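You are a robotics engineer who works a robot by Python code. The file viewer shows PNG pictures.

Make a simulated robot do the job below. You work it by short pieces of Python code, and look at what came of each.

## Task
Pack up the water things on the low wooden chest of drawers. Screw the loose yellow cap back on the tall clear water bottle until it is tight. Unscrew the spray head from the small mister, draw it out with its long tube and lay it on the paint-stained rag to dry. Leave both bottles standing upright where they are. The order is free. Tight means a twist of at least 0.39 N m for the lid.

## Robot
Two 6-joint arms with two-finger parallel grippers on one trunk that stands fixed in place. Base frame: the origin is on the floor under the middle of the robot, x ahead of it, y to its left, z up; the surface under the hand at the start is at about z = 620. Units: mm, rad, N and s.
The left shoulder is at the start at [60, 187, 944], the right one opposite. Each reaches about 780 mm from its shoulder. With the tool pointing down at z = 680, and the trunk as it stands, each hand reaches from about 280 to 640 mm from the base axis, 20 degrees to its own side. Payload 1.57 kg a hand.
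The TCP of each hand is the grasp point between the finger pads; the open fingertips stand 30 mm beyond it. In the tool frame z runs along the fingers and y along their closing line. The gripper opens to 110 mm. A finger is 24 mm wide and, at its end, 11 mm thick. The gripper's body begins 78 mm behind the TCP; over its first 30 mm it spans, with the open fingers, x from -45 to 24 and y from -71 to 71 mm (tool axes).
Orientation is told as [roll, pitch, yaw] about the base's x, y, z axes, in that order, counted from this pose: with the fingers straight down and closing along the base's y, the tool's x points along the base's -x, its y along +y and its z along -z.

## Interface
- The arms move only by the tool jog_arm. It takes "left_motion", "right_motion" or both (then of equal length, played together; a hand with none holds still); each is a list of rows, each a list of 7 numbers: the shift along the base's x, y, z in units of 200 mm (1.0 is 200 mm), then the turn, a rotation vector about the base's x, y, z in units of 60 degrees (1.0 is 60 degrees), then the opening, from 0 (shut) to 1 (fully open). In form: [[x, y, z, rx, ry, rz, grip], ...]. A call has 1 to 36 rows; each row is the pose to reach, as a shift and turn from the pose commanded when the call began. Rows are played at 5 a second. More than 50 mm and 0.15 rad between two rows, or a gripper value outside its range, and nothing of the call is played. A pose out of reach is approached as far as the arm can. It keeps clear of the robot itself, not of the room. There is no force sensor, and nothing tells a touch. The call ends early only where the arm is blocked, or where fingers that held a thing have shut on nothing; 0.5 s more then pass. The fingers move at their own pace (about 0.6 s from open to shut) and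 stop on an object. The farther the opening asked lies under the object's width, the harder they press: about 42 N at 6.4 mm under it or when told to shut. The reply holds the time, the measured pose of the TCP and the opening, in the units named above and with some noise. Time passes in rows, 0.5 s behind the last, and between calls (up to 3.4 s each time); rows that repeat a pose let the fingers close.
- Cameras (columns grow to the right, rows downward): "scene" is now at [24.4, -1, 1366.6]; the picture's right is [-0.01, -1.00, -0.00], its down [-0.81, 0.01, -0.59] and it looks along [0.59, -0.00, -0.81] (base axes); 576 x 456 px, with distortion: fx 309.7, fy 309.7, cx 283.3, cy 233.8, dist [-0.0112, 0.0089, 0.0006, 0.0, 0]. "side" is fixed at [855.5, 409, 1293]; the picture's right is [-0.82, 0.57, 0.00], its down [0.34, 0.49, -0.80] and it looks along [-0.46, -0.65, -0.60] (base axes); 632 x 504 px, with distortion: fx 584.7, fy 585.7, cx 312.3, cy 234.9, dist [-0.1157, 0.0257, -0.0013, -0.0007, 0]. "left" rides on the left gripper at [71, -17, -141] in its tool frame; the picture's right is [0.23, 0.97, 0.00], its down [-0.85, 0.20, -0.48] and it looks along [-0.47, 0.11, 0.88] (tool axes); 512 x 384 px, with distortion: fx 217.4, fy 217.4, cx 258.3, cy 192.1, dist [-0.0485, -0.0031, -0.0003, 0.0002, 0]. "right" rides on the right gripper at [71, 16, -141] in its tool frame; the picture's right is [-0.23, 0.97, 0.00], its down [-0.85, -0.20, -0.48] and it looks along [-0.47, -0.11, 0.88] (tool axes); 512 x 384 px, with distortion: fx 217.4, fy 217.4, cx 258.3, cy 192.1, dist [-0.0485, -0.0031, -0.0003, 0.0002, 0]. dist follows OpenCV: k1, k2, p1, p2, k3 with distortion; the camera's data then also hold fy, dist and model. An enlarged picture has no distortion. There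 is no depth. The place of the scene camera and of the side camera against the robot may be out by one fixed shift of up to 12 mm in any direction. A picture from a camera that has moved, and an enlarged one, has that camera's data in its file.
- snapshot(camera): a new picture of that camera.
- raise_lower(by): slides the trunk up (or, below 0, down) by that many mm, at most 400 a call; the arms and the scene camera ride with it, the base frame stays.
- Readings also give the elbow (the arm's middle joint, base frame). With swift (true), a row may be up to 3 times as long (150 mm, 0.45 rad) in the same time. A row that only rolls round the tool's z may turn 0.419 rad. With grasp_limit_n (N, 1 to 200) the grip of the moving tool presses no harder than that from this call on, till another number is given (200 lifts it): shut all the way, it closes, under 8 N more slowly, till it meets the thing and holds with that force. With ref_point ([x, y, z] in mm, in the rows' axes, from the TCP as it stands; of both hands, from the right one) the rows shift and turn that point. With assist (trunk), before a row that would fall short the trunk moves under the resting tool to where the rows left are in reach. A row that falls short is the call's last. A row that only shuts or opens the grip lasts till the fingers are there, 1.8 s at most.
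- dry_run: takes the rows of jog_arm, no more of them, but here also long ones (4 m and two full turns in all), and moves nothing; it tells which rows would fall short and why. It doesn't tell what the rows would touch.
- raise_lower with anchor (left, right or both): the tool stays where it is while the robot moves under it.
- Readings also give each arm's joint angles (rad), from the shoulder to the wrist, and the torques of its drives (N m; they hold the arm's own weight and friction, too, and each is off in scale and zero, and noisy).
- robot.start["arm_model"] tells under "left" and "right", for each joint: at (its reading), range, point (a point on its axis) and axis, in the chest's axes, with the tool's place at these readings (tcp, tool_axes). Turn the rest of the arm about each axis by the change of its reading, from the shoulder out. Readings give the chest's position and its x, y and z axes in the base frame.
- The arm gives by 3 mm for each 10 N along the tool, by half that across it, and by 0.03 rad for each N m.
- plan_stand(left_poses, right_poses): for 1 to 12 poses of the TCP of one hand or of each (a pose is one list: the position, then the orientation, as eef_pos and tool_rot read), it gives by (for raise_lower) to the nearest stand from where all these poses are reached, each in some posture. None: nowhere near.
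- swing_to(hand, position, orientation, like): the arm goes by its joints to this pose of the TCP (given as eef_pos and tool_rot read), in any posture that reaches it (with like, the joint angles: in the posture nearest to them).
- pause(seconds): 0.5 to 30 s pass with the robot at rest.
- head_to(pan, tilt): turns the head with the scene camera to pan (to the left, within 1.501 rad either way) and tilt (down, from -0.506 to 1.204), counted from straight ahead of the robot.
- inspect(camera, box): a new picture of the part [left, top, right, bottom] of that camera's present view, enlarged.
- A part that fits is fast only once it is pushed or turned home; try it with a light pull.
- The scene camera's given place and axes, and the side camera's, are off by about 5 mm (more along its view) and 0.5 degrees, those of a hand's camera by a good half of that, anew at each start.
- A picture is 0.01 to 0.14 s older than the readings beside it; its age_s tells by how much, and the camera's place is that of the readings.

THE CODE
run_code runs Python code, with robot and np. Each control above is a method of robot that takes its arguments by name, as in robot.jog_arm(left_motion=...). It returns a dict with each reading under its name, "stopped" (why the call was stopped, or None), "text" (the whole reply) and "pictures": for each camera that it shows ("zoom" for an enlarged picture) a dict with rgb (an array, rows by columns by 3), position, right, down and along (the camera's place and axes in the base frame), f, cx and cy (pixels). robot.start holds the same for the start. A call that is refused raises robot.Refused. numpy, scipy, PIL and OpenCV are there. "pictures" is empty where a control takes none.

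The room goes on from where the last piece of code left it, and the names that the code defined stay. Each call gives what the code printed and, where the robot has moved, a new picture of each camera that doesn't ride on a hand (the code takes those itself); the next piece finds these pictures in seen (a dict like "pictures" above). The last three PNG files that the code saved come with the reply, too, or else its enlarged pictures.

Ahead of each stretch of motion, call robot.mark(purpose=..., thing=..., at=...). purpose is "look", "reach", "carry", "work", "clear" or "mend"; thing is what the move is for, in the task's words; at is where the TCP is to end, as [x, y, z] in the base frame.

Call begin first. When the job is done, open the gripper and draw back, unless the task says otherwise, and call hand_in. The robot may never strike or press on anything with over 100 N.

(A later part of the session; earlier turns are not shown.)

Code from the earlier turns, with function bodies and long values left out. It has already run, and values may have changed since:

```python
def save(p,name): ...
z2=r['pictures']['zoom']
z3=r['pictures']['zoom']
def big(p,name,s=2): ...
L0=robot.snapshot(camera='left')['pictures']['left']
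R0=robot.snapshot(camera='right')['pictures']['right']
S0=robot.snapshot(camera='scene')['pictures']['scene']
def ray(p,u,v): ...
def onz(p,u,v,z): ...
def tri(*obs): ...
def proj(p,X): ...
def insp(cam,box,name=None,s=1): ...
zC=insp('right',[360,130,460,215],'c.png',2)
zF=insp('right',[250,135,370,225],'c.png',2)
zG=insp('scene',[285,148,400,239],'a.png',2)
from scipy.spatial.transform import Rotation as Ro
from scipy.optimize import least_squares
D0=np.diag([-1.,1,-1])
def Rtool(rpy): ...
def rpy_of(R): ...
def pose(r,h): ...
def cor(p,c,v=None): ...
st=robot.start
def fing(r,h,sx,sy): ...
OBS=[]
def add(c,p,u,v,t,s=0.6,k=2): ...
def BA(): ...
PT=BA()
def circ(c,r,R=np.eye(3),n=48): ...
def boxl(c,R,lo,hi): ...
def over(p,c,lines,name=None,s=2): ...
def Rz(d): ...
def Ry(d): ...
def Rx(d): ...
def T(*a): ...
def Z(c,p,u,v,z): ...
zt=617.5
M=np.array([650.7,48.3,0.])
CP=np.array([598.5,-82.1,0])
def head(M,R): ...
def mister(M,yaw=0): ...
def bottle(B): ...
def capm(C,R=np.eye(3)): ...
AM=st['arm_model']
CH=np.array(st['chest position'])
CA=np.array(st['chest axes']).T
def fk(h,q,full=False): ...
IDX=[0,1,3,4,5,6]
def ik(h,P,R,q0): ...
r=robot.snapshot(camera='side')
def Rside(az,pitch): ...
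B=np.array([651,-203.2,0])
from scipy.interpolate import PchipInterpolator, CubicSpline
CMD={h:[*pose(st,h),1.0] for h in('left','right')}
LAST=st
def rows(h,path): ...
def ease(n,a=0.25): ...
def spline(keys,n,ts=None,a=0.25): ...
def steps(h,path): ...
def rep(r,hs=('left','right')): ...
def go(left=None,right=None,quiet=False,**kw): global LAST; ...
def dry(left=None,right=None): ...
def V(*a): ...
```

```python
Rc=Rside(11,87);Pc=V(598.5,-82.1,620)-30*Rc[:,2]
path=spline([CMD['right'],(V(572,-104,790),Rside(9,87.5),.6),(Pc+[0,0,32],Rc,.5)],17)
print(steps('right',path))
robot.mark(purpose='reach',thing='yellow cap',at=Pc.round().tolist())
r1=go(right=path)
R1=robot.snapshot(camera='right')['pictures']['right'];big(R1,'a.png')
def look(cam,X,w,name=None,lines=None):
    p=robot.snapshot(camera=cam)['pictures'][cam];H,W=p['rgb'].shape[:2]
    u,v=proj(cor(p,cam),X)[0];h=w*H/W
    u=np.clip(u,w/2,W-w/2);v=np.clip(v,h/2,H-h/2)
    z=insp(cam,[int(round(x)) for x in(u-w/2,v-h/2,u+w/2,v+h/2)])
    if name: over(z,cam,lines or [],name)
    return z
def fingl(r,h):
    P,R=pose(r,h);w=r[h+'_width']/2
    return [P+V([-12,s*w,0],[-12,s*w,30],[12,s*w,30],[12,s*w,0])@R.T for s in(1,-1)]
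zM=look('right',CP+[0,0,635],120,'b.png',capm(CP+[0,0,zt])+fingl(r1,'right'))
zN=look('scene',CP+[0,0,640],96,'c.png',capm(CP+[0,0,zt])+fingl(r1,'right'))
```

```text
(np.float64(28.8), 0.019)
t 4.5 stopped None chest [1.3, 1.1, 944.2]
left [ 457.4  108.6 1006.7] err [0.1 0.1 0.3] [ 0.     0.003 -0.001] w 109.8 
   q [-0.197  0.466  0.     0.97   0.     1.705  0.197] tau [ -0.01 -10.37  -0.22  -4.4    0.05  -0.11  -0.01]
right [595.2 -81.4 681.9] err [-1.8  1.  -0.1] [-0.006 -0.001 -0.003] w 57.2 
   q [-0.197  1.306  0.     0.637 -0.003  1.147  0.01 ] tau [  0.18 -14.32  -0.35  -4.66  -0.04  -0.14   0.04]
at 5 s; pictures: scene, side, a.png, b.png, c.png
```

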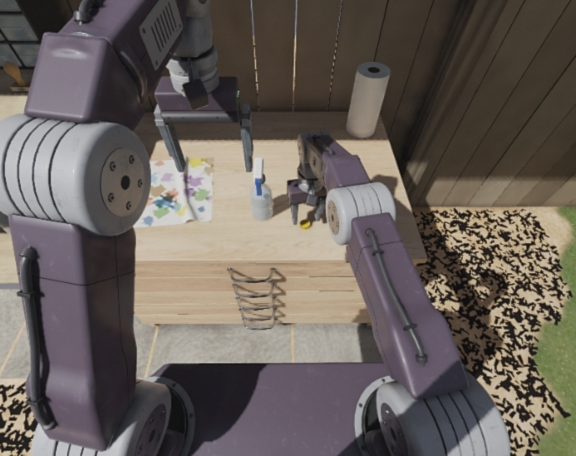

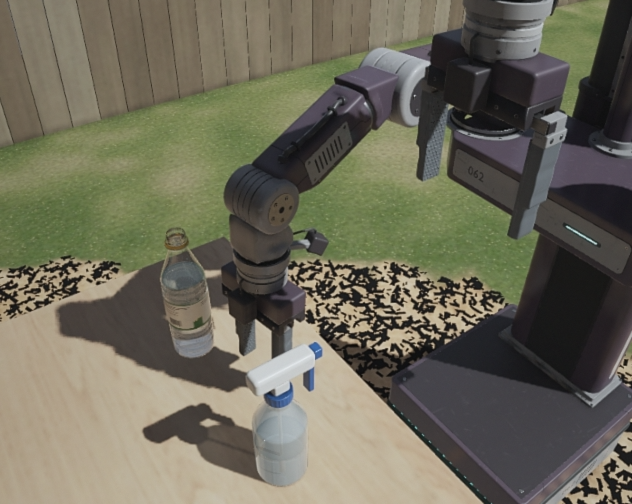

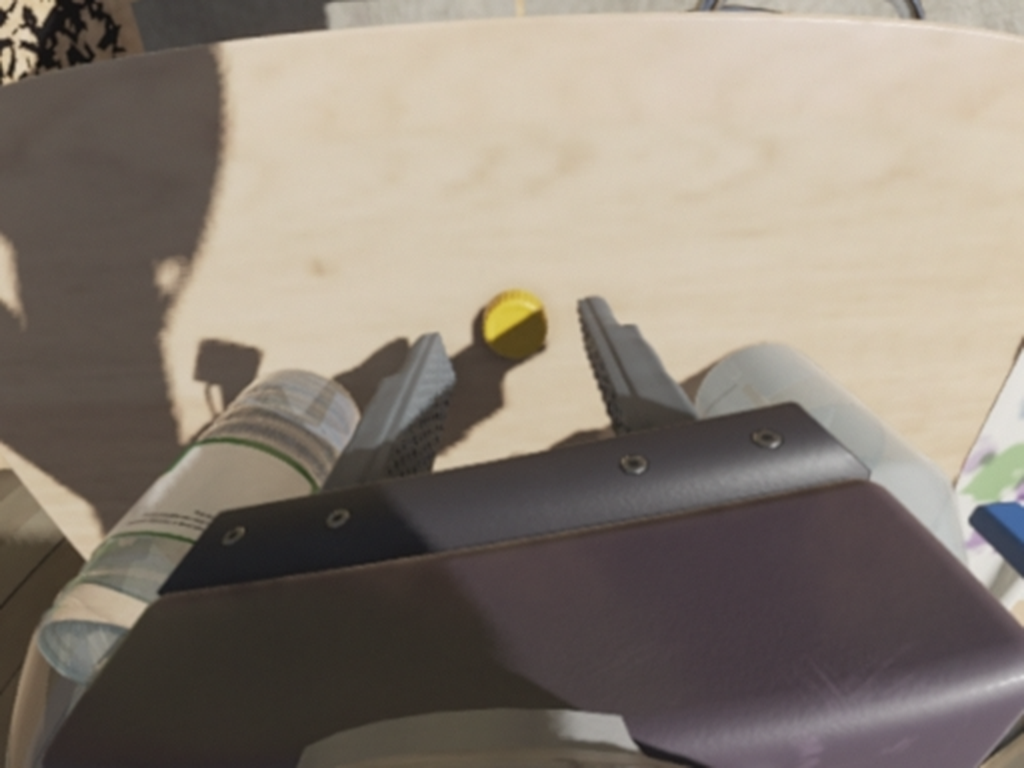

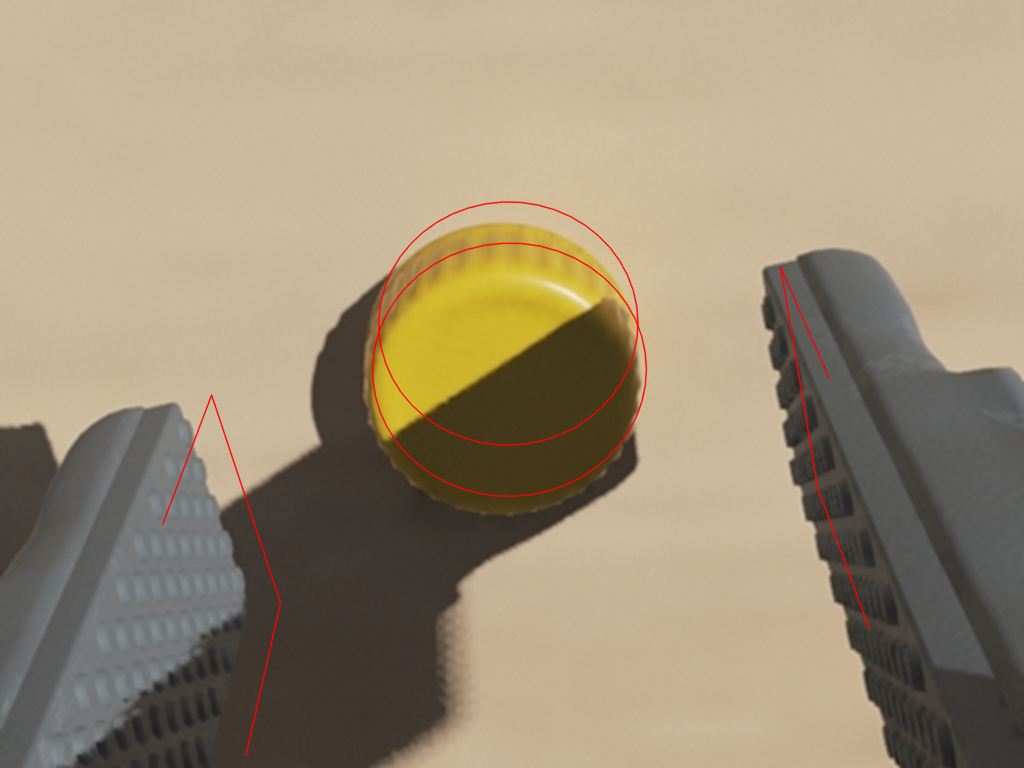

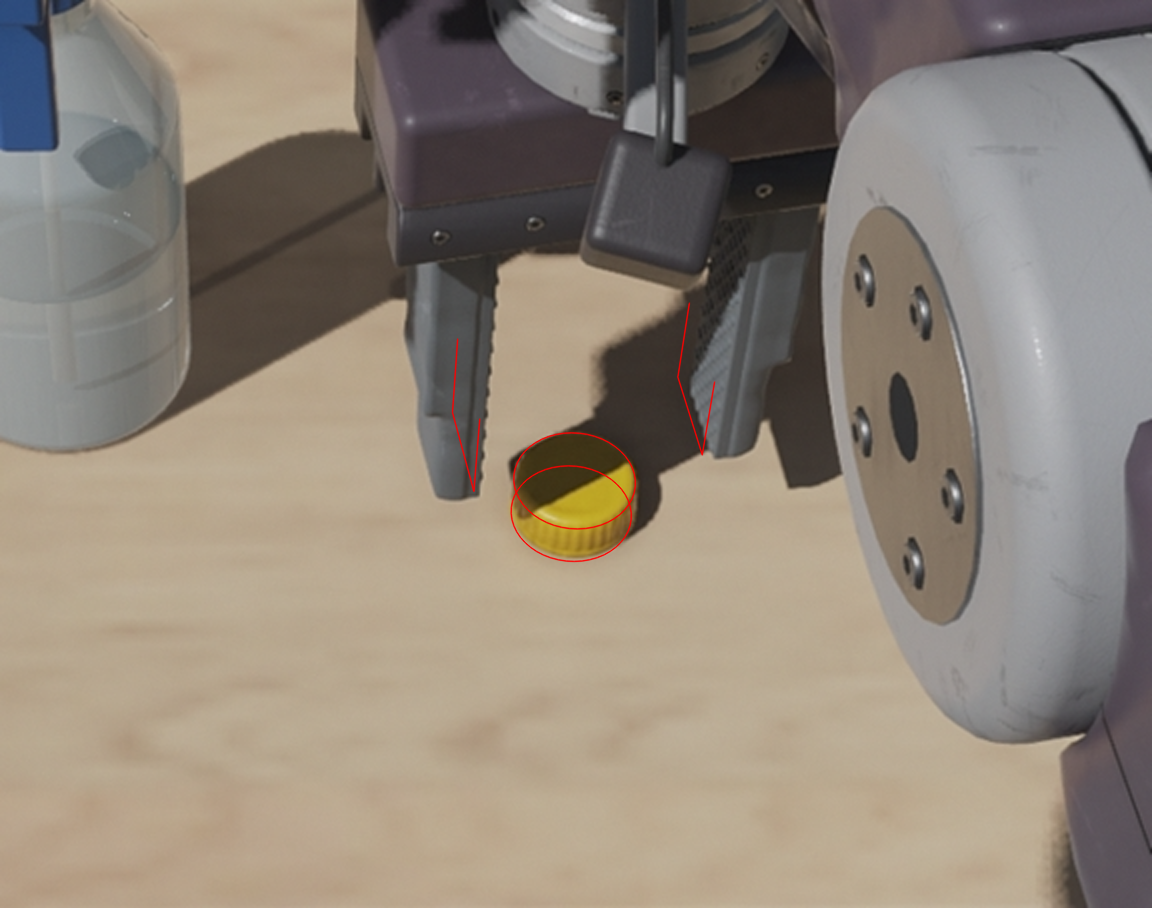

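```python
def camtool(p,h):
    c=V(71,-17,-141) if h=='left' else V(71,16,-141)
    p0=st['pictures'][h];P0,R0=pose(st,h)
    A0=np.stack([p0['right'],p0['down'],p0['along']],1);A=np.stack([p['right'],p['down'],p['along']],1)
    R=Ro.from_matrix(A@A0.T@R0).as_matrix();return np.array(p['position'])-R@(R0.T@(p0['position']-P0)),R
for p in (R1,zM): P,R=camtool(p,'right');print(P,Ro.from_matrix(R@Rc.T).as_rotvec())
for p in (R0,zC,zF): P,R=camtool(p,'right');print(P,Ro.from_matrix(R@D0.T).as_rotvec())
zO=insp('right',[110,100,230,190]);over(zO,'right',[circ(PT['knot'],4)],'a.png')
zP=insp('right',[392,160,512,300]);over(zP,'right',mister(M)+[circ(PT['rag1'],2)],'b.png')
zQ=look('side',V(590,-120,640),105,'c.png',fingl(r1,'right')+[circ(PT['knot'],4)])
```

```text
[595.001 -83.433 683.025] [-0.005  0.    -0.003]
[595.001 -83.433 683.025] [-0.005  0.    -0.003]
[ 470.1 -235.9 1012.1] [0.001 0.002 0.001]
[ 470.1 -235.9 1012.1] [0.001 0.002 0.001]
[ 470.1 -235.9 1012.1] [0.001 0.002 0.001]
at 5 s; pictures: a.png, b.png, c.png
```

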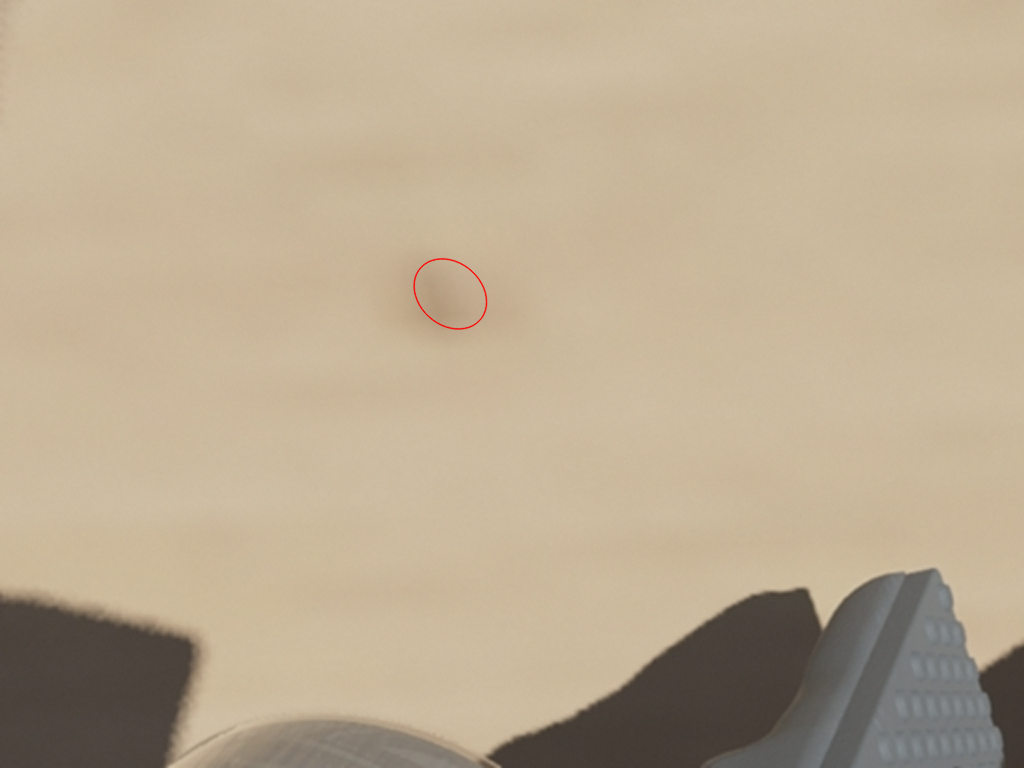

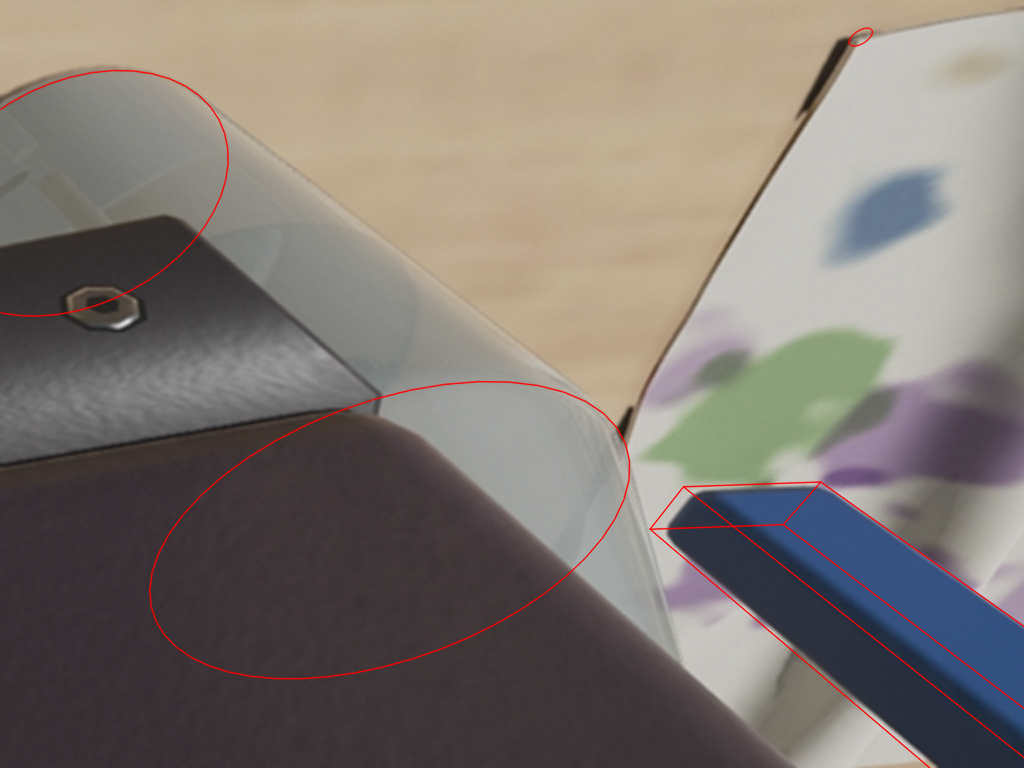

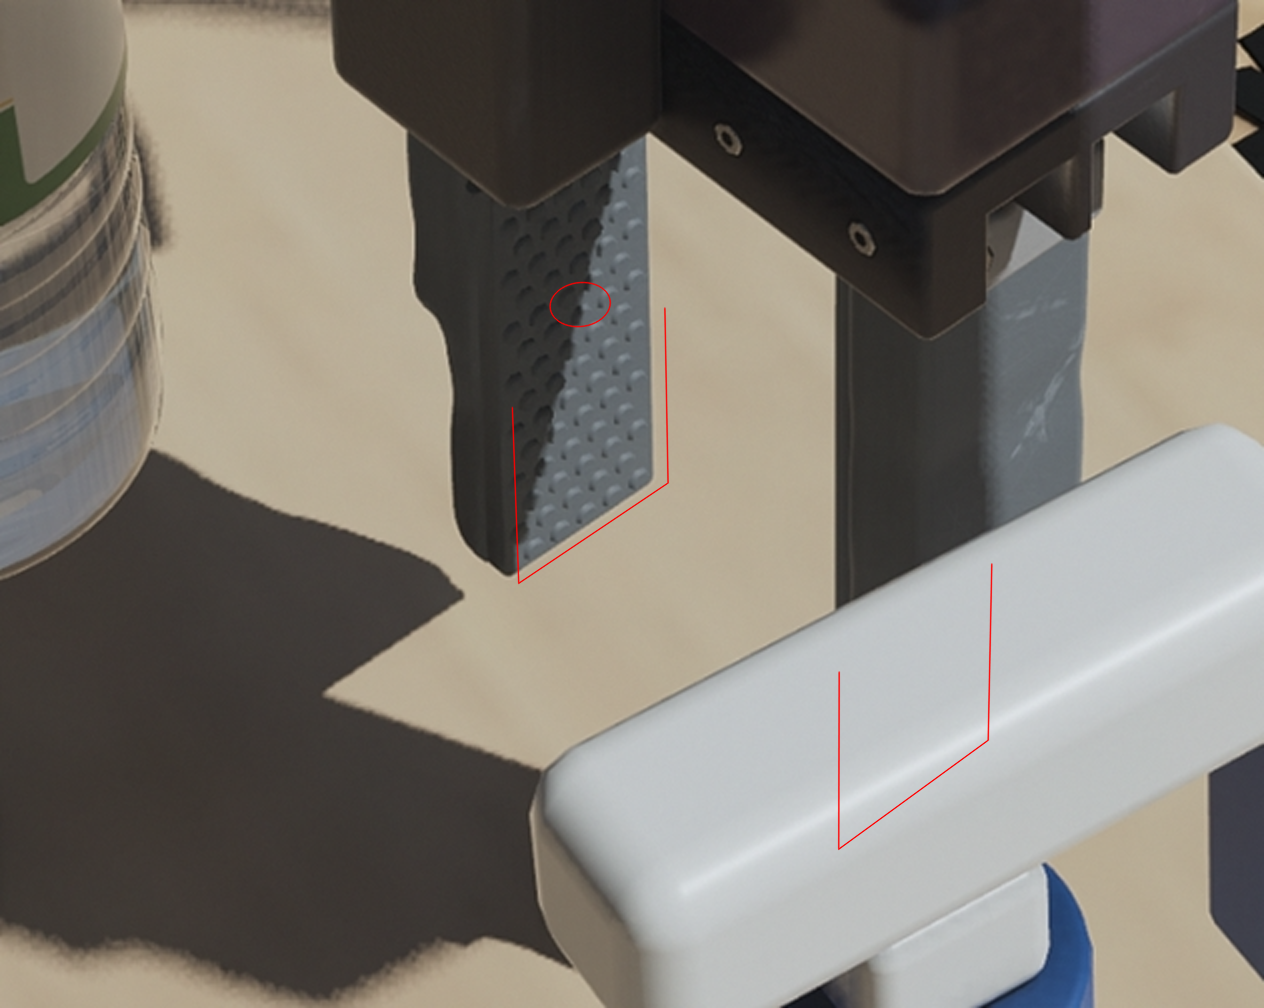

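```python
def now():
    d=dict(LAST)
    for h in('left','right'):
        P,R=camtool(robot.snapshot(camera=h)['pictures'][h],h);d[h+'_eef_pos']=P.round(2);d[h+'_tool_rot']=rpy_of(R)
    return d
def fing(r,h,sx,sy):
    P,R=pose(r,h); return P+R@np.array([11.8*sx,(r[h+'_width']/2+0.9)*sy,29.9])
for i,a in enumerate([('left',-1,-1),('left',1,-1),('left',-1,1),('right',-1,-1),('right',1,-1),('right',-1,1),('left',1,1),('left',-1,1),('left',1,-1),('right',1,1),('right',1,1)]):
    o=list(OBS[i]);o[4]=fing(st,*a);OBS[i]=tuple(o)
n1=now();print(n1['right_eef_pos'])
add('right',zM,764,269,fing(n1,'right',1,1),.4);add('right',zM,177,403,fing(n1,'right',1,-1),.4)
add('scene',zN,477,496,fing(n1,'right',1,1));add('scene',zN,716,457,fing(n1,'right',1,-1))
add('side',zQ,509,577,fing(n1,'right',-1,-1));add('side',zQ,653,481,fing(n1,'right',1,-1))
add('right',zO,447,305,'knot',1);add('right',zP,859,37,'rag1',1);add('right',zP,757,488,'trig')
add('right',zM,503,389,'cap');add('scene',zN,576,480,'cap');add('scene',zG,199.5,750,'cap')
PT=BA()
CP=PT['cap']*[1,1,0]
def capm(C,R=np.eye(3)): return [circ(C+R@[0,0,z],15.2,R) for z in (0,12.5)]
over(zM,'right',capm(PT['cap']-[0,0,12.5])+fingl(n1,'right'),'a.png');over(zN,'scene',capm(PT['cap']-[0,0,12.5])+fingl(n1,'right'),'b.png')
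def bottle(B): return [circ(B+[0,0,z],r) for z,r in [(681,32.5),(730,32.5),(830.8,12.7),(815,16)]]
zR=insp('right',[0,175,200,350]);over(zR,'right',bottle(B),'c.png');
```

```text
[595.   -83.43 683.02]
scene [ 7.147 -0.672  8.116] [ 0.118  0.38  -0.197]
side [ 0.864 -0.569  4.813] [ 0.007 -0.246 -0.13 ]
left [ 1.1    1.377 -0.799] [-0.152 -0.005 -0.175]
right [-0.255  0.778 -1.646] [0.009 0.008 0.096]
cap [600.  -82.3 631.8] [1.8 0.5 2.9]
corner [ 481.6 -423.1  618.4] [1.1 1.5 1.7]
dot [752.3 259.3 623.2] [2.5 2.2 2.9]
knot [ 570.  -172.3  620.3] [0.7 0.7 1.4]
mouth [ 650.  -201.3  832.7] [0.6 0.7 0.7]
noz [595.   48.1 808.7] [0.6 0.5 0.7]
rag1 [618.  201.  622.3] [1.1 1.4 1.5]
trig [605.7  48.4 745.3] [0.8 0.6 0.9]
[ 0.4  0.2  1.  -0.3  0.7  0.2 -0.5  0.5 -0.2  0.2 -0.4  0.5  0.   0.3
  0.1 -1.2  0.   0.6 -0.1  0.3 -0.3  0.4 -0.1 -0.   0.2  0.3 -0.1  0.3
 -0.   0.1 -0.  -0.   0.1  0.1 -0.1  0.1 -0.1  0.  -0.7 -0.3  0.1 -0.4
  0.3  0.  -0.   0.3  0.   0.2  0.  -0.1  0.2 -0.2  0.2  0.2 -0.1  0.2
 -0.2 -0.1  0.   0.1  0.   0.1 -0.   0.1  0.2 -0.3  0.6 -0.5 -0.6  0.2
 -0.4 -0.2  0.3 -0.7 -0.2 -0.3  0.1  0.3  0.   0.2  0.   0.  -0.2 -0.
  0.2  0. ]
at 5 s; pictures: a.png, b.png, c.png
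```

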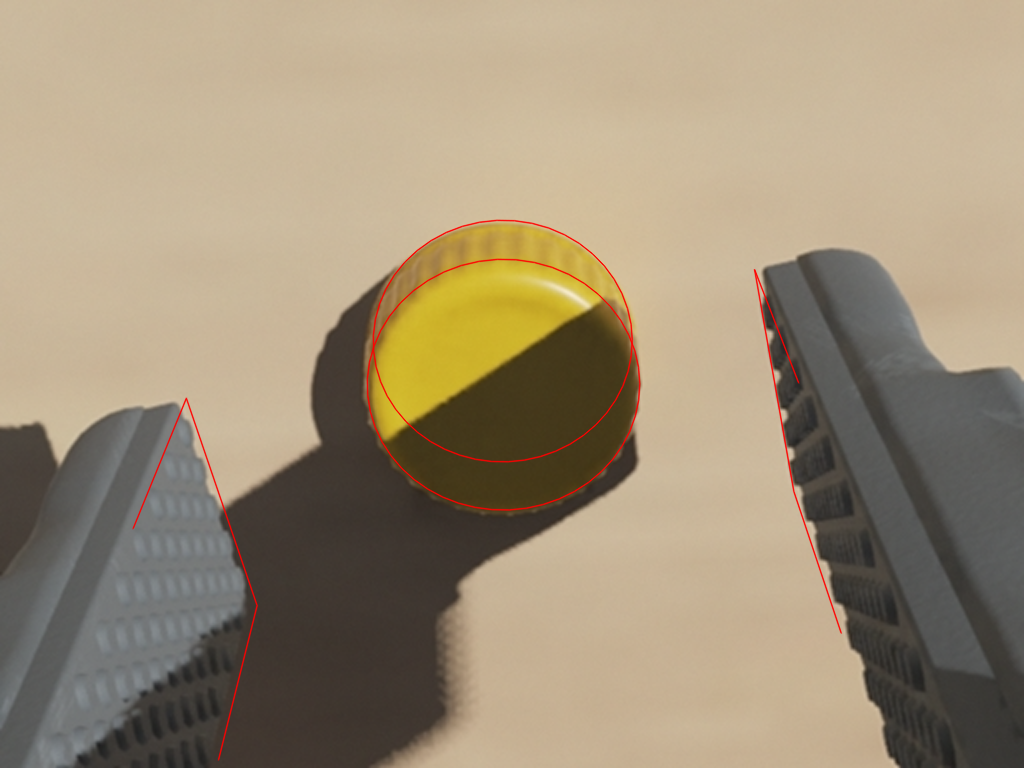

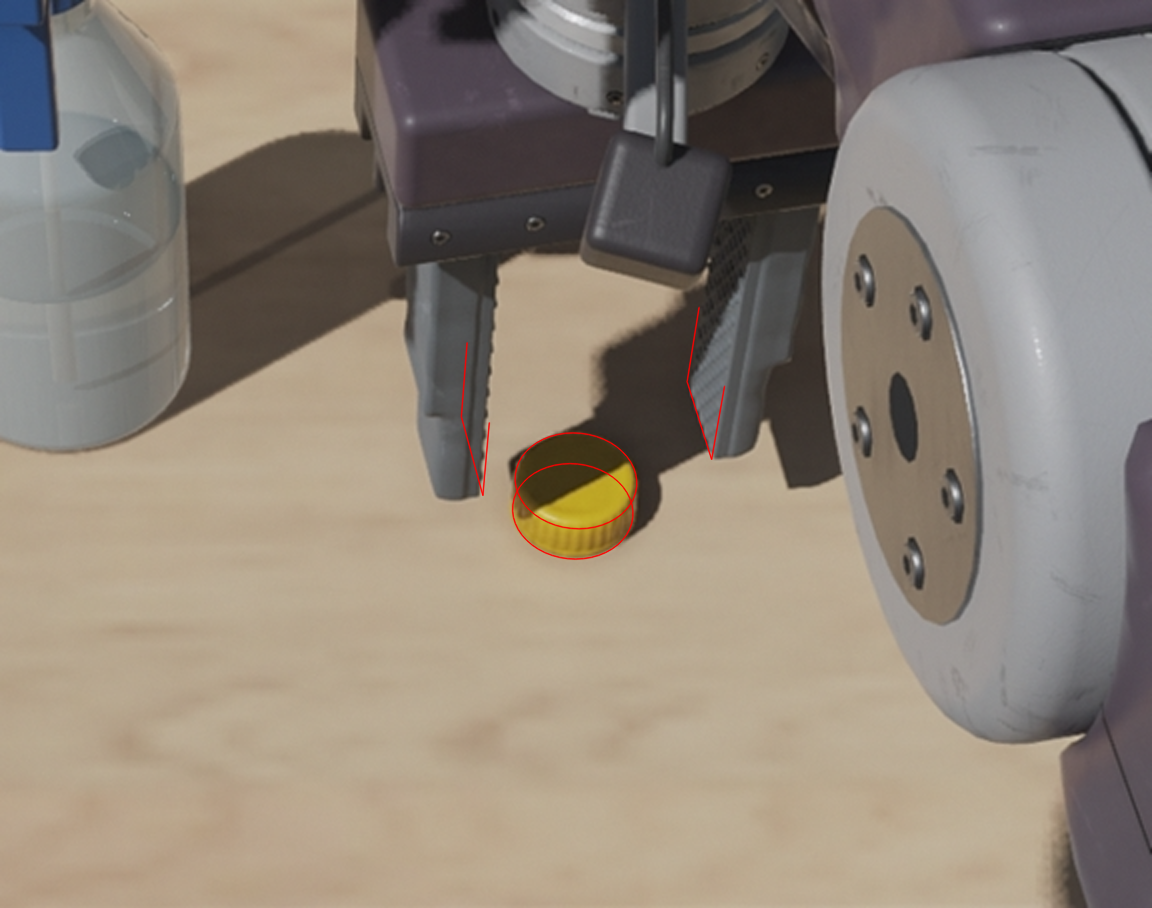

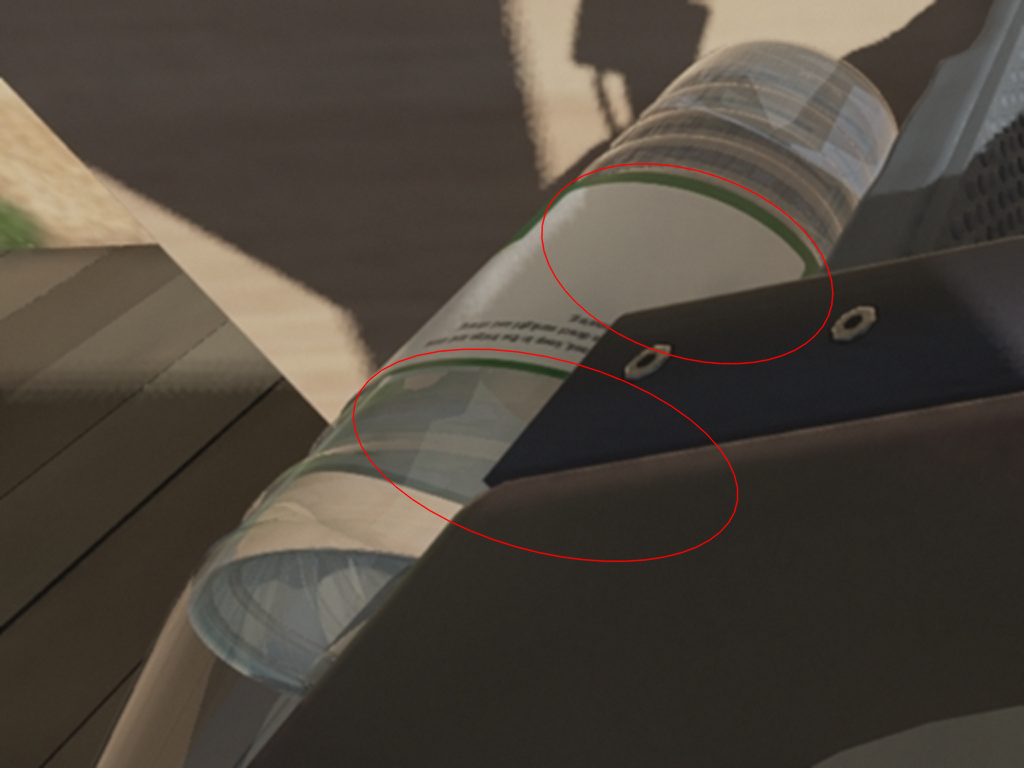

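```python
zt=619.7;B=V(650.6,-202,0)
Pn,Rn=pose(n1,'right');tip=Pn+30*Rn[:,2]
d=V(599.8,-82.3,621.8)-tip;print(tip,d)
Pg=CMD['right'][0]+d
path=spline([CMD['right'],(Pg,Rc,.42)],5,a=.4)
path+=[(Pg,Rc,0)]
robot.mark(purpose='reach',thing='yellow cap',at=Pg.round().tolist())
r2=go(right=path)
n2=now();print(n2['right_eef_pos'],n2['right_tool_rot'])
zS=look('right',CP+[0,0,630],100,'a.png',capm(CP+[0,0,zt])+fingl(n2,'right'))
zT=look('scene',CP+[0,0,640],96,'b.png',capm(CP+[0,0,zt])+fingl(n2,'right'))
```

```text
[596.531 -83.282 653.059] [  3.269   0.982 -31.259]
t 6.6 stopped None chest [1.4, 1.1, 944.2]
left [ 457.5  108.6 1006.7] err [0.2 0.1 0.3] [ 0.     0.003 -0.001] w 109.8 
   q [-0.197  0.466  0.     0.972  0.     1.705  0.197] tau [  0.01 -10.39  -0.23  -4.46   0.05  -0.1   -0.02]
right [598.1 -80.8 653.4] err [-2.1  0.6  2.7] [-0.004 -0.    -0.003] w 30.7 
   q [-0.197  1.428  0.     0.496 -0.002  1.168  0.009] tau [  0.   -14.15  -0.44  -4.77   0.01  -0.1    0.03]
[598.27 -80.58 652.62] [-0.002 -0.049  0.192]
at 7 s; pictures: scene, side, a.png, b.png
```

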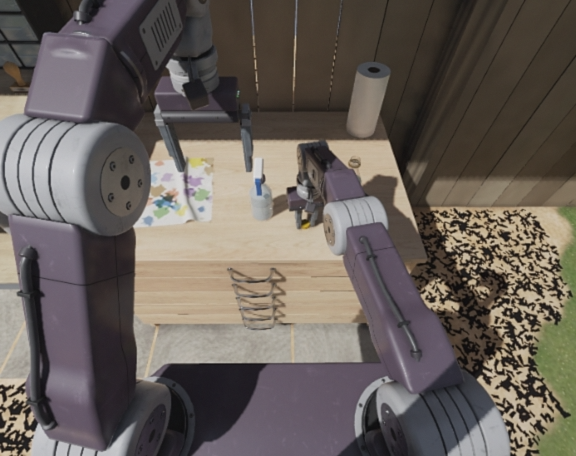

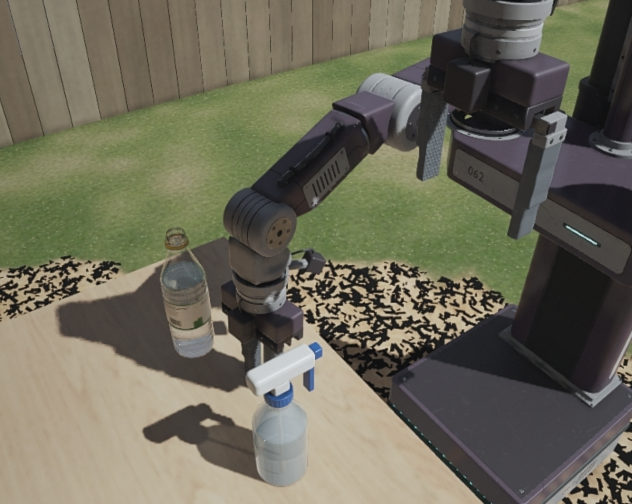

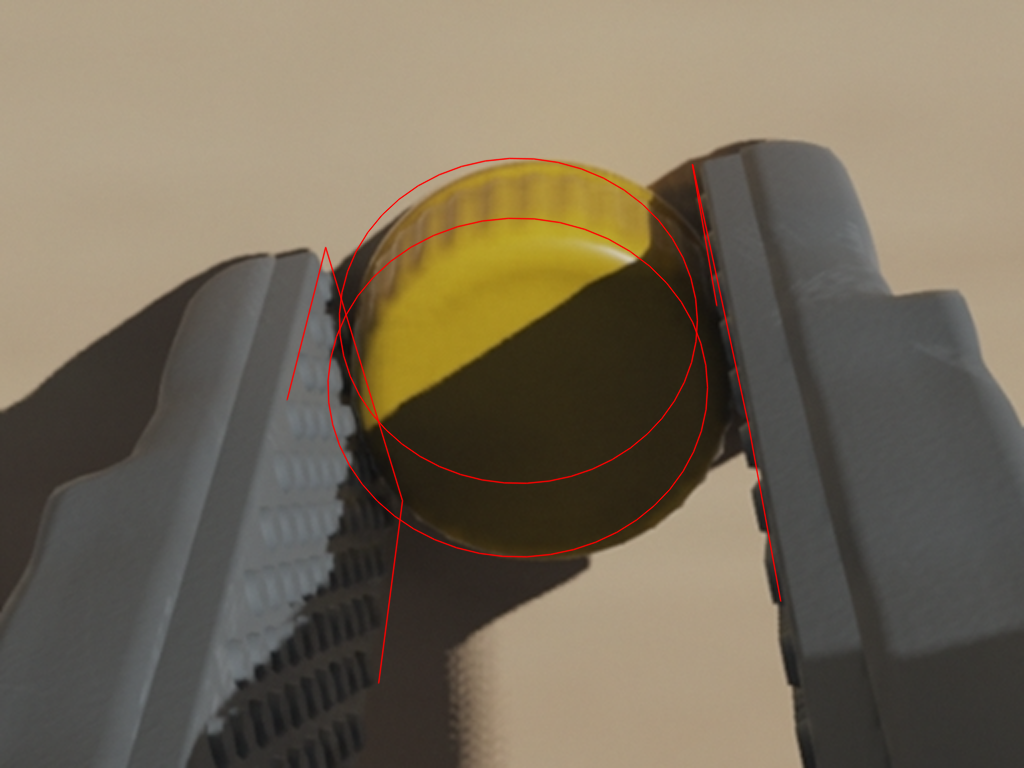

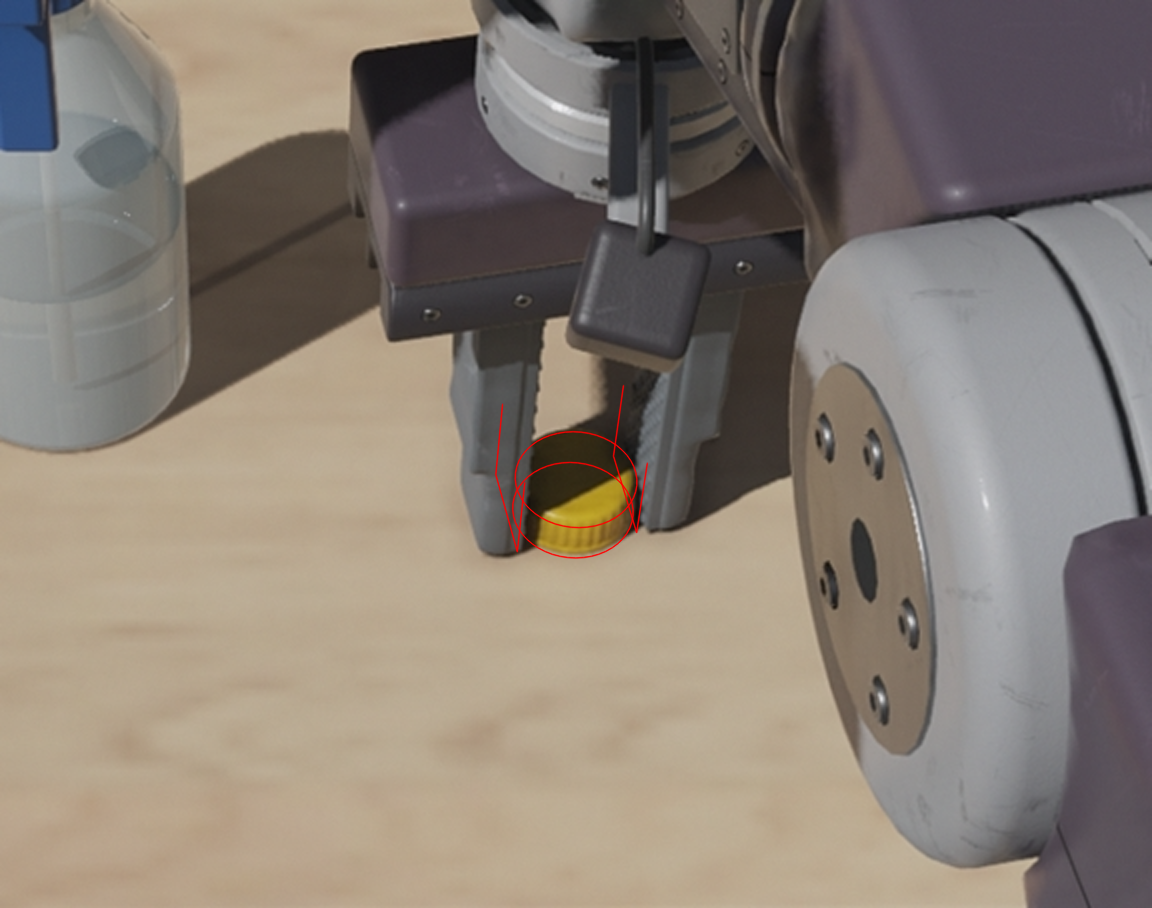

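```python
Pn,Rn=pose(n2,'right');capT=Rn.T@(CP+[0,0,zt]-Pn);print(capT);capT[1]=0
def gridbox(lo,hi,s=12):
    ax=[np.linspace(l,h,max(2,int(np.ceil((h-l)/s))+1)) for l,h in zip(lo,hi)]
    return np.stack(np.meshgrid(*ax),-1).reshape(-1,3)
def cyl(a,b,r,s=15):
    a=np.array(a,float);b=np.array(b,float);d=b-a;L=np.linalg.norm(d);d/=L
    u=np.cross(d,[.3,.5,.1]);u/=np.linalg.norm(u);v=np.cross(d,u);t=np.linspace(0,2*np.pi,20,endpoint=False)
    return np.concatenate([a+d*z+r*(np.outer(np.cos(t),u)+np.outer(np.sin(t),v)) for z in np.linspace(0,L,int(L/s)+2)])
def handpts(h,P,R,w,q=None,fingers=True):
    cy=-17 if h=='left' else 16
    L=[gridbox([-28,-60,-135],[28,60,-78]),gridbox([-48,-18,-125],[-28,18,-78]),gridbox([55,cy-18,-168],[95,cy+18,-130]),cyl([0,0,-135],[0,0,-280],42)]
    if fingers:L+=[gridbox([-12,w/2,-80],[12,w/2+15,30]),gridbox([-12,-w/2-15,-80],[12,-w/2,30])]
    X=P+np.concatenate(L)@R.T
    if q is not None:
        pts=fk(h,q,True)[2];X=np.concatenate([X,cyl(pts[3],pts[5],48),cyl(pts[1],pts[3],52)])
    return X
from scipy.spatial import cKDTree
def dist(A,Bb): return cKDTree(A).query(Bb)[0].min()
def botpts(B): return np.concatenate([cyl(B+[0,0,620],B+[0,0,765],33,8),cyl(B+[0,0,765],B+[0,0,795],24,8),cyl(B+[0,0,795],B+[0,0,836],16,8)])
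def mispts(M,yaw=0,hd=True):
    L=[cyl(M+[0,0,620],M+[0,0,720],33,8),cyl(M+[0,0,720],M+[0,0,775],17,8)]
    if hd:L+=[M+gridbox([-56,-11,790],[33,11,813],8)@Rz(yaw).T,M+gridbox([-45,-7,745],[-38,7,790],8)@Rz(yaw).T]
    return np.concatenate(L)
def check(left=None,right=None,obst={},every=1):
    n=len(left or right);q={h:np.array(LAST[h+'_joint angles']) for h in CMD}
    for i in range(n):
        X={};s=''
        for h,p in(('left',left),('right',right)):
            P,R,g=p[i] if p else CMD[h];q[h],e=ik(h,P,R,q[h]);X[h]=handpts(h,P,R,max(g*110,30),q[h])
            if p:s+=f" {h[0]} {P.round()} q{q[h][IDX].round(2)} e{e:.0f} zmin {X[h][X[h][:,0]>470][:,2].min(initial=2000):.0f} "+' '.join(f'{k}{dist(X[h],o):.0f}' for k,o in obst.items())
        if i%every==0 or i==n-1:print(i,s,'LR %.0f'%dist(X['left'],X['right']))
    for h,p in(('left',left),('right',right)):
        if p:print(h,steps(h,p))
W=V(538,-195,0)
def capPose(C,yaw): 
    R=Rside(yaw,87);return (C-R@capT,R,0)
N=30
pr=spline([CMD['right'],(V(592,-88,700),Rside(22,87),0),(V(555,-150,815),Rside(95,87),0),capPose(W+[0,0,856],164)],23,a=.18);pr+=[pr[-1]]*(N-23)
azB=-33.5;RB=Rside(azB,25);PB=B+[0,0,706]-5*RB[:,2]
SL=V(60,188,0)
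def polar(S,r,az,z): return S+V(r*np.cos(np.radians(az)),r*np.sin(np.radians(az)),z)
pl=[CMD['left']]*3+spline([CMD['left'],(polar(SL,455,-20,890),Rside(-18,66),1),(polar(SL,520,-29,790),Rside(-29,42),1),(polar(SL,610,azB,722),Rside(azB,27),1),(polar(SL,635,azB,715),RB,1)],N-3)
check(pl,pr,{'B':botpts(B),'M':mispts(M)})
dry(pl,pr);print(PB,np.linalg.norm((PB-SL)[:2]))
```

```text
[ 0.264 -1.985 32.95 ]
0  l [ 457.  108. 1006.] q[-0.2   0.48  0.96 -0.    1.7   0.2 ] e0 zmin 1084 B318 M206 r [599. -82. 656.] q[-0.19  1.46  0.42  0.    1.21 -0.02] e0 zmin 625 B36 M48 LR 107
1  l [ 457.  108. 1006.] q[-0.2   0.48  0.96 -0.    1.7   0.2 ] e0 zmin 1084 B318 M206 r [597. -84. 671.] q[-0.19  1.38  0.54  0.    1.18 -0.08] e0 zmin 641 B36 M57 LR 103
2  l [ 457.  108. 1006.] q[-0.2   0.48  0.96 -0.    1.7   0.2 ] e0 zmin 1084 B318 M206 r [594. -87. 692.] q[-0.18  1.29  0.64  0.01  1.16 -0.17] e0 zmin 662 B36 M60 LR 101
3  l [ 458.  108. 1005.] q[-0.2   0.47  0.98 -0.    1.69  0.2 ] e0 zmin 975 B316 M204 r [589. -91. 710.] q[-0.17  1.22  0.72  0.02  1.16 -0.29] e0 zmin 680 B42 M64 LR 103
4  l [459. 105. 999.] q[-0.21  0.45  1.03 -0.    1.64  0.19] e0 zmin 970 B312 M200 r [585. -96. 726.] q[-0.16  1.16  0.78  0.02  1.16 -0.42] e0 zmin 696 B42 M73 LR 105
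5  l [461. 100. 991.] q[-0.22  0.43  1.11 -0.01  1.56  0.17] e0 zmin 961 B304 M193 r [ 581. -102.  741.] q[-0.15  1.11  0.83  0.03  1.16 -0.56] e0 zmin 710 B44 M86 LR 106
6  l [464.  94. 980.] q[-0.24  0.4   1.2  -0.01  1.45  0.16] e0 zmin 950 B294 M183 r [ 576. -109.  753.] q[-0.13  1.06  0.87  0.04  1.17 -0.71] e0 zmin 723 B42 M102 LR 106
7  l [467.  86. 967.] q[-0.25  0.37  1.3  -0.01  1.34  0.14] e0 zmin 937 B282 M173 r [ 572. -116.  765.] q[-0.12  1.03  0.9   0.04  1.18 -0.87] e0 zmin 735 B38 M113 LR 106
8  l [471.  77. 952.] q[-0.27  0.35  1.4  -0.02  1.21  0.12] e0 zmin 920 B270 M162 r [ 568. -123.  776.] q[-0.1   0.99  0.92  0.05  1.2  -1.02] e0 zmin 746 B37 M124 LR 96
9  l [475.  67. 938.] q[-0.29  0.33  1.5  -0.02  1.08  0.1 ] e0 zmin 905 B256 M146 r [ 564. -131.  786.] q[-0.09  0.97  0.94  0.05  1.22 -1.18] e0 zmin 756 B40 M136 LR 93
10  l [479.  57. 923.] q[-0.31  0.32  1.59 -0.02  0.95  0.09] e0 zmin 891 B243 M128 r [ 561. -138.  796.] q[-0.07  0.94  0.94  0.05  1.24 -1.34] e0 zmin 766 B45 M149 LR 92
11  l [483.  47. 909.] q[-0.33  0.31  1.67 -0.02  0.82  0.07] e0 zmin 876 B231 M110 r [ 557. -144.  806.] q[-0.06  0.92  0.94  0.05  1.27 -1.49] e0 zmin 775 B47 M158 LR 93
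12  l [486.  36. 894.] q[-0.35  0.32  1.74 -0.03  0.69  0.07] e0 zmin 862 B219 M94 r [ 555. -151.  816.] q[-0.05  0.91  0.93  0.05  1.3  -1.64] e0 zmin 785 B50 M167 LR 88
13  l [490.  25. 880.] q[-0.37  0.33  1.81 -0.04  0.55  0.06] e0 zmin 848 B207 M78 r [ 552. -156.  826.] q[-0.04  0.9   0.92  0.05  1.34 -1.79] e0 zmin 795 B55 M174 LR 89
14  l [493.  13. 867.] q[-0.39  0.34  1.87 -0.04  0.42  0.06] e0 zmin 834 B195 M63 r [ 550. -162.  835.] q[-0.03  0.89  0.9   0.05  1.37 -1.93] e0 zmin 805 B57 M177 LR 92
15  l [496.   0. 853.] q[-0.41  0.37  1.93 -0.05  0.28  0.06] e0 zmin 821 B182 M52 r [ 548. -167.  845.] q[-0.02  0.88  0.88  0.05  1.41 -2.08] e0 zmin 814 B61 M180 LR 96
16  l [500. -13. 839.] q[-0.43  0.4   1.97 -0.06  0.13  0.07] e0 zmin 808 B169 M43 r [ 546. -173.  854.] q[-0.01  0.87  0.85  0.04  1.45 -2.22] e0 zmin 823 B66 M185 LR 84
17  l [503. -26. 826.] q[-0.45  0.45  2.01  0.77 -0.01 -0.77] e0 zmin 795 B156 M38 r [ 544. -178.  862.] q[ 0.    0.87  0.83  0.04  1.48 -2.37] e0 zmin 831 B71 M190 LR 76
18  l [507. -40. 813.] q[-0.47  0.5   2.03  0.   -0.14 -0.  ] e0 zmin 782 B144 M41 r [ 542. -183.  870.] q[ 0.01  0.87  0.8   0.03  1.52 -2.52] e0 zmin 840 B74 M196 LR 74
19  l [511. -54. 800.] q[-0.49  0.56  2.04 -0.   -0.26  0.  ] e0 zmin 770 B132 M50 r [ 541. -188.  878.] q[ 0.02  0.87  0.77  0.02  1.55 -2.66] e0 zmin 847 B78 M202 LR 77
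20  l [516. -67. 787.] q[-0.51  0.63  2.03  0.   -0.37 -0.  ] e0 zmin 758 B120 M60 r [ 540. -192.  884.] q[ 0.02  0.87  0.74  0.02  1.58 -2.78] e0 zmin 853 B82 M208 LR 81
21  l [523. -82. 774.] q[-0.53  0.71  2.    0.   -0.47 -0.  ] e0 zmin 746 B108 M70 r [ 540. -195.  888.] q[ 0.02  0.87  0.72  0.01  1.6  -2.86] e0 zmin 857 B84 M213 LR 86
22  l [531. -98. 760.] q[-0.55  0.79  1.96  0.   -0.56  0.  ] e0 zmin 733 B96 M79 r [ 539. -195.  889.] q[ 0.03  0.87  0.71  0.01  1.6  -2.89] e0 zmin 858 B85 M214 LR 83
23  l [ 540. -113.  747.] q[-0.56  0.88  1.89 -0.   -0.63  0.  ] e0 zmin 721 B83 M87 r [ 539. -195.  889.] q[ 0.03  0.87  0.71  0.01  1.6  -2.89] e0 zmin 858 B85 M214 LR 73
24  l [ 550. -128.  736.] q[-0.57  0.96  1.82 -0.   -0.67  0.  ] e0 zmin 710 B71 M93 r [ 539. -195.  889.] q[ 0.03  0.87  0.71  0.01  1.6  -2.89] e0 zmin 858 B85 M214 LR 68
25  l [ 561. -140.  727.] q[-0.58  1.03  1.74 -0.   -0.7   0.  ] e0 zmin 702 B61 M98 r [ 539. -195.  889.] q[ 0.03  0.87  0.71  0.01  1.6  -2.89] e0 zmin 858 B85 M214 LR 66
26  l [ 570. -150.  721.] q[-0.59  1.08  1.66  0.   -0.71 -0.  ] e0 zmin 697 B51 M104 r [ 539. -195.  889.] q[ 0.03  0.87  0.71  0.01  1.6  -2.89] e0 zmin 858 B85 M214 LR 67
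27  l [ 580. -157.  718.] q[-0.59  1.12  1.59  0.   -0.7  -0.  ] e0 zmin 694 B42 M107 r [ 539. -195.  889.] q[ 0.03  0.87  0.71  0.01  1.6  -2.89] e0 zmin 858 B85 M214 LR 66
28  l [ 587. -161.  716.] q[-0.58  1.15  1.55 -0.   -0.68  0.  ] e0 zmin 692 B36 M107 r [ 539. -195.  889.] q[ 0.03  0.87  0.71  0.01  1.6  -2.89] e0 zmin 858 B85 M214 LR 65
29  l [ 590. -162.  715.] q[-0.58  1.16  1.53 -0.   -0.68  0.  ] e0 zmin 691 B35 M107 r [ 539. -195.  889.] q[ 0.03  0.87  0.71  0.01  1.6  -2.89] e0 zmin 858 B85 M214 LR 65
left (np.float64(22.2), 0.066)
right (np.float64(21.5), 0.142)
every row is in reach
[ 646.821 -199.499  708.113] 703.2172609278117
at 7 s; pictures: scene, side
```

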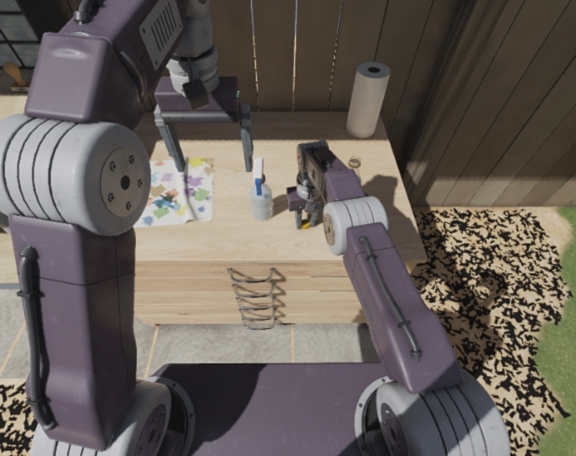

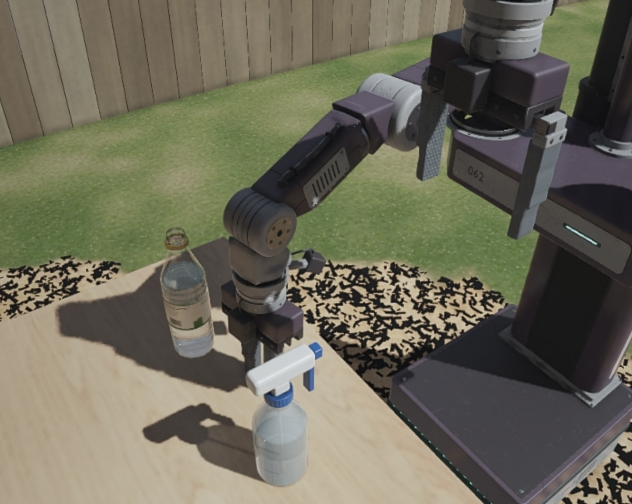

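```python
SL=V(59.8,188.4,0);SR=V(59.8,-186.4,0)
def planar(S,keys,n,a=.25):
    # keys: r, az, z, pitch, roll(deg about tool -z), grip
    X=np.array(keys,float);d=np.diff(X,axis=0)
    ts=np.r_[0,np.cumsum(np.sqrt(d[:,0]**2+(9*d[:,1])**2+d[:,2]**2+(4*d[:,3])**2+(2.5*d[:,4])**2)+1e-3)]
    Y=PchipInterpolator(ts/ts[-1],X)(ease(n,a))
    return [(polar(S,*y[:3]),Rside(y[1],y[3])@Rz(-y[4]),y[5]) for y in Y]
def topol(S,P): d=P-S;return [np.hypot(d[0],d[1]),np.degrees(np.arctan2(d[1],d[0])),P[2]]
azB=topol(SL,B)[1];RB=Rside(azB,25);PB=B+[0,0,706]-5*RB[:,2]
k0=topol(SL,CMD['left'][0]);N=33
pl=[CMD['left']]*2+planar(SL,[k0+[90,-k0[1],1],[452,-20.5,890,66,3,1],[518,-29.5,790,42,0,1],[610,azB,724,27,0,1],topol(SL,PB)+[25,0,1]],N-2)
pr=pr[:23];pr+=[pr[-1]]*(N-23)
check(pl,pr,{'B':botpts(B),'M':mispts(M)},every=3)
robot.mark(purpose='reach',thing='tall clear water bottle',at=PB.round().tolist())
r3=go(pl,pr)
n3=now()
L3=robot.snapshot(camera='left')['pictures']['left'];over(L3,'left',bottle(B)+fingl(n3,'left'),'a.png')
look('side',B+[0,0,760],220,'b.png',bottle(B)+fingl(n3,'left'));look('scene',B+[-40,0,790],130,'c.png',bottle(B)+fingl(n3,'left'));
```

```text
0  l [ 457.  108. 1006.] q[-0.2   0.48  0.96 -0.    1.7   0.2 ] e0 zmin 1084 B318 M206 r [599. -82. 656.] q[-0.19  1.46  0.42  0.    1.21 -0.02] e0 zmin 625 B36 M48 LR 107
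3  l [ 458.  105. 1000.] q[-0.21  0.45  1.02 -0.    1.64  0.19] e0 zmin 970 B312 M201 r [589. -91. 710.] q[-0.17  1.22  0.72  0.02  1.16 -0.29] e0 zmin 680 B42 M64 LR 100
6  l [464.  87. 970.] q[-0.25  0.37  1.28  0.    1.37  0.14] e0 zmin 939 B286 M177 r [ 576. -109.  753.] q[-0.13  1.06  0.87  0.04  1.17 -0.71] e0 zmin 723 B42 M102 LR 101
9  l [474.  58. 928.] q[-0.3   0.31  1.57  0.    0.98  0.09] e0 zmin 894 B248 M134 r [ 564. -131.  786.] q[-0.09  0.97  0.94  0.05  1.22 -1.18] e0 zmin 756 B40 M136 LR 84
12  l [484.  26. 885.] q[-0.37  0.31  1.8   0.    0.59  0.05] e0 zmin 851 B212 M86 r [ 555. -151.  816.] q[-0.05  0.91  0.93  0.05  1.3  -1.64] e0 zmin 785 B50 M167 LR 84
15  l [493. -11. 844.] q[-0.43  0.38  1.97  0.    0.18  0.02] e0 zmin 812 B176 M50 r [ 548. -167.  845.] q[-0.02  0.88  0.88  0.05  1.41 -2.08] e0 zmin 814 B61 M180 LR 86
18  l [504. -51. 805.] q[-0.49  0.53  2.05 -0.   -0.22  0.  ] e0 zmin 775 B141 M52 r [ 542. -183.  870.] q[ 0.01  0.87  0.8   0.03  1.52 -2.52] e0 zmin 840 B74 M196 LR 75
21  l [523. -91. 767.] q[-0.54  0.75  2.   -0.   -0.54  0.  ] e0 zmin 739 B105 M77 r [ 540. -195.  888.] q[ 0.02  0.87  0.72  0.01  1.6  -2.86] e0 zmin 857 B84 M213 LR 89
24  l [ 554. -136.  732.] q[-0.58  1.    1.79 -0.   -0.72  0.  ] e0 zmin 707 B67 M98 r [ 539. -195.  889.] q[ 0.03  0.87  0.71  0.01  1.6  -2.89] e0 zmin 858 B85 M214 LR 68
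27  l [ 600. -169.  715.] q[-0.58  1.18  1.45 -0.   -0.61  0.  ] e0 zmin 691 B29 M107 r [ 539. -195.  889.] q[ 0.03  0.87  0.71  0.01  1.6  -2.89] e0 zmin 858 B85 M214 LR 59
30  l [ 638. -194.  709.] q[-0.58  1.33  1.11 -0.   -0.43  0.  ] e0 zmin 677 B22 M114 r [ 539. -195.  889.] q[ 0.03  0.87  0.71  0.01  1.6  -2.89] e0 zmin 858 B85 M214 LR 55
32  l [ 647. -200.  708.] q[-0.58  1.37  1.02 -0.   -0.38  0.  ] e0 zmin 677 B22 M117 r [ 539. -195.  889.] q[ 0.03  0.87  0.71  0.01  1.6  -2.89] e0 zmin 858 B85 M214 LR 53
left (np.float64(21.9), 0.066)
right (np.float64(21.5), 0.142)
t 14.2 stopped None chest [2.3, -1.0, 944.0]
left [ 644.7 -197.9  708.3] err [-2.1  1.6  0.2] [0.003 0.001 0.   ] w 109.8 
   q [-0.585  1.339  0.     1.066  0.005 -0.394 -0.007] tau [  0.18 -15.47  -0.18  -4.93   0.01  -1.34   0.03]
right [ 537.9 -195.3  890.5] err [-1.5  0.1  1.6] [ 0.001  0.    -0.002] w 30.7 
   q [ 0.023  0.836  0.     0.771  0.016  1.583 -2.883] tau [ -0.24 -11.79  -0.16  -4.75  -0.1    0.07   0.07]
at 14 s; pictures: scene, side, a.png, b.png, c.png
```

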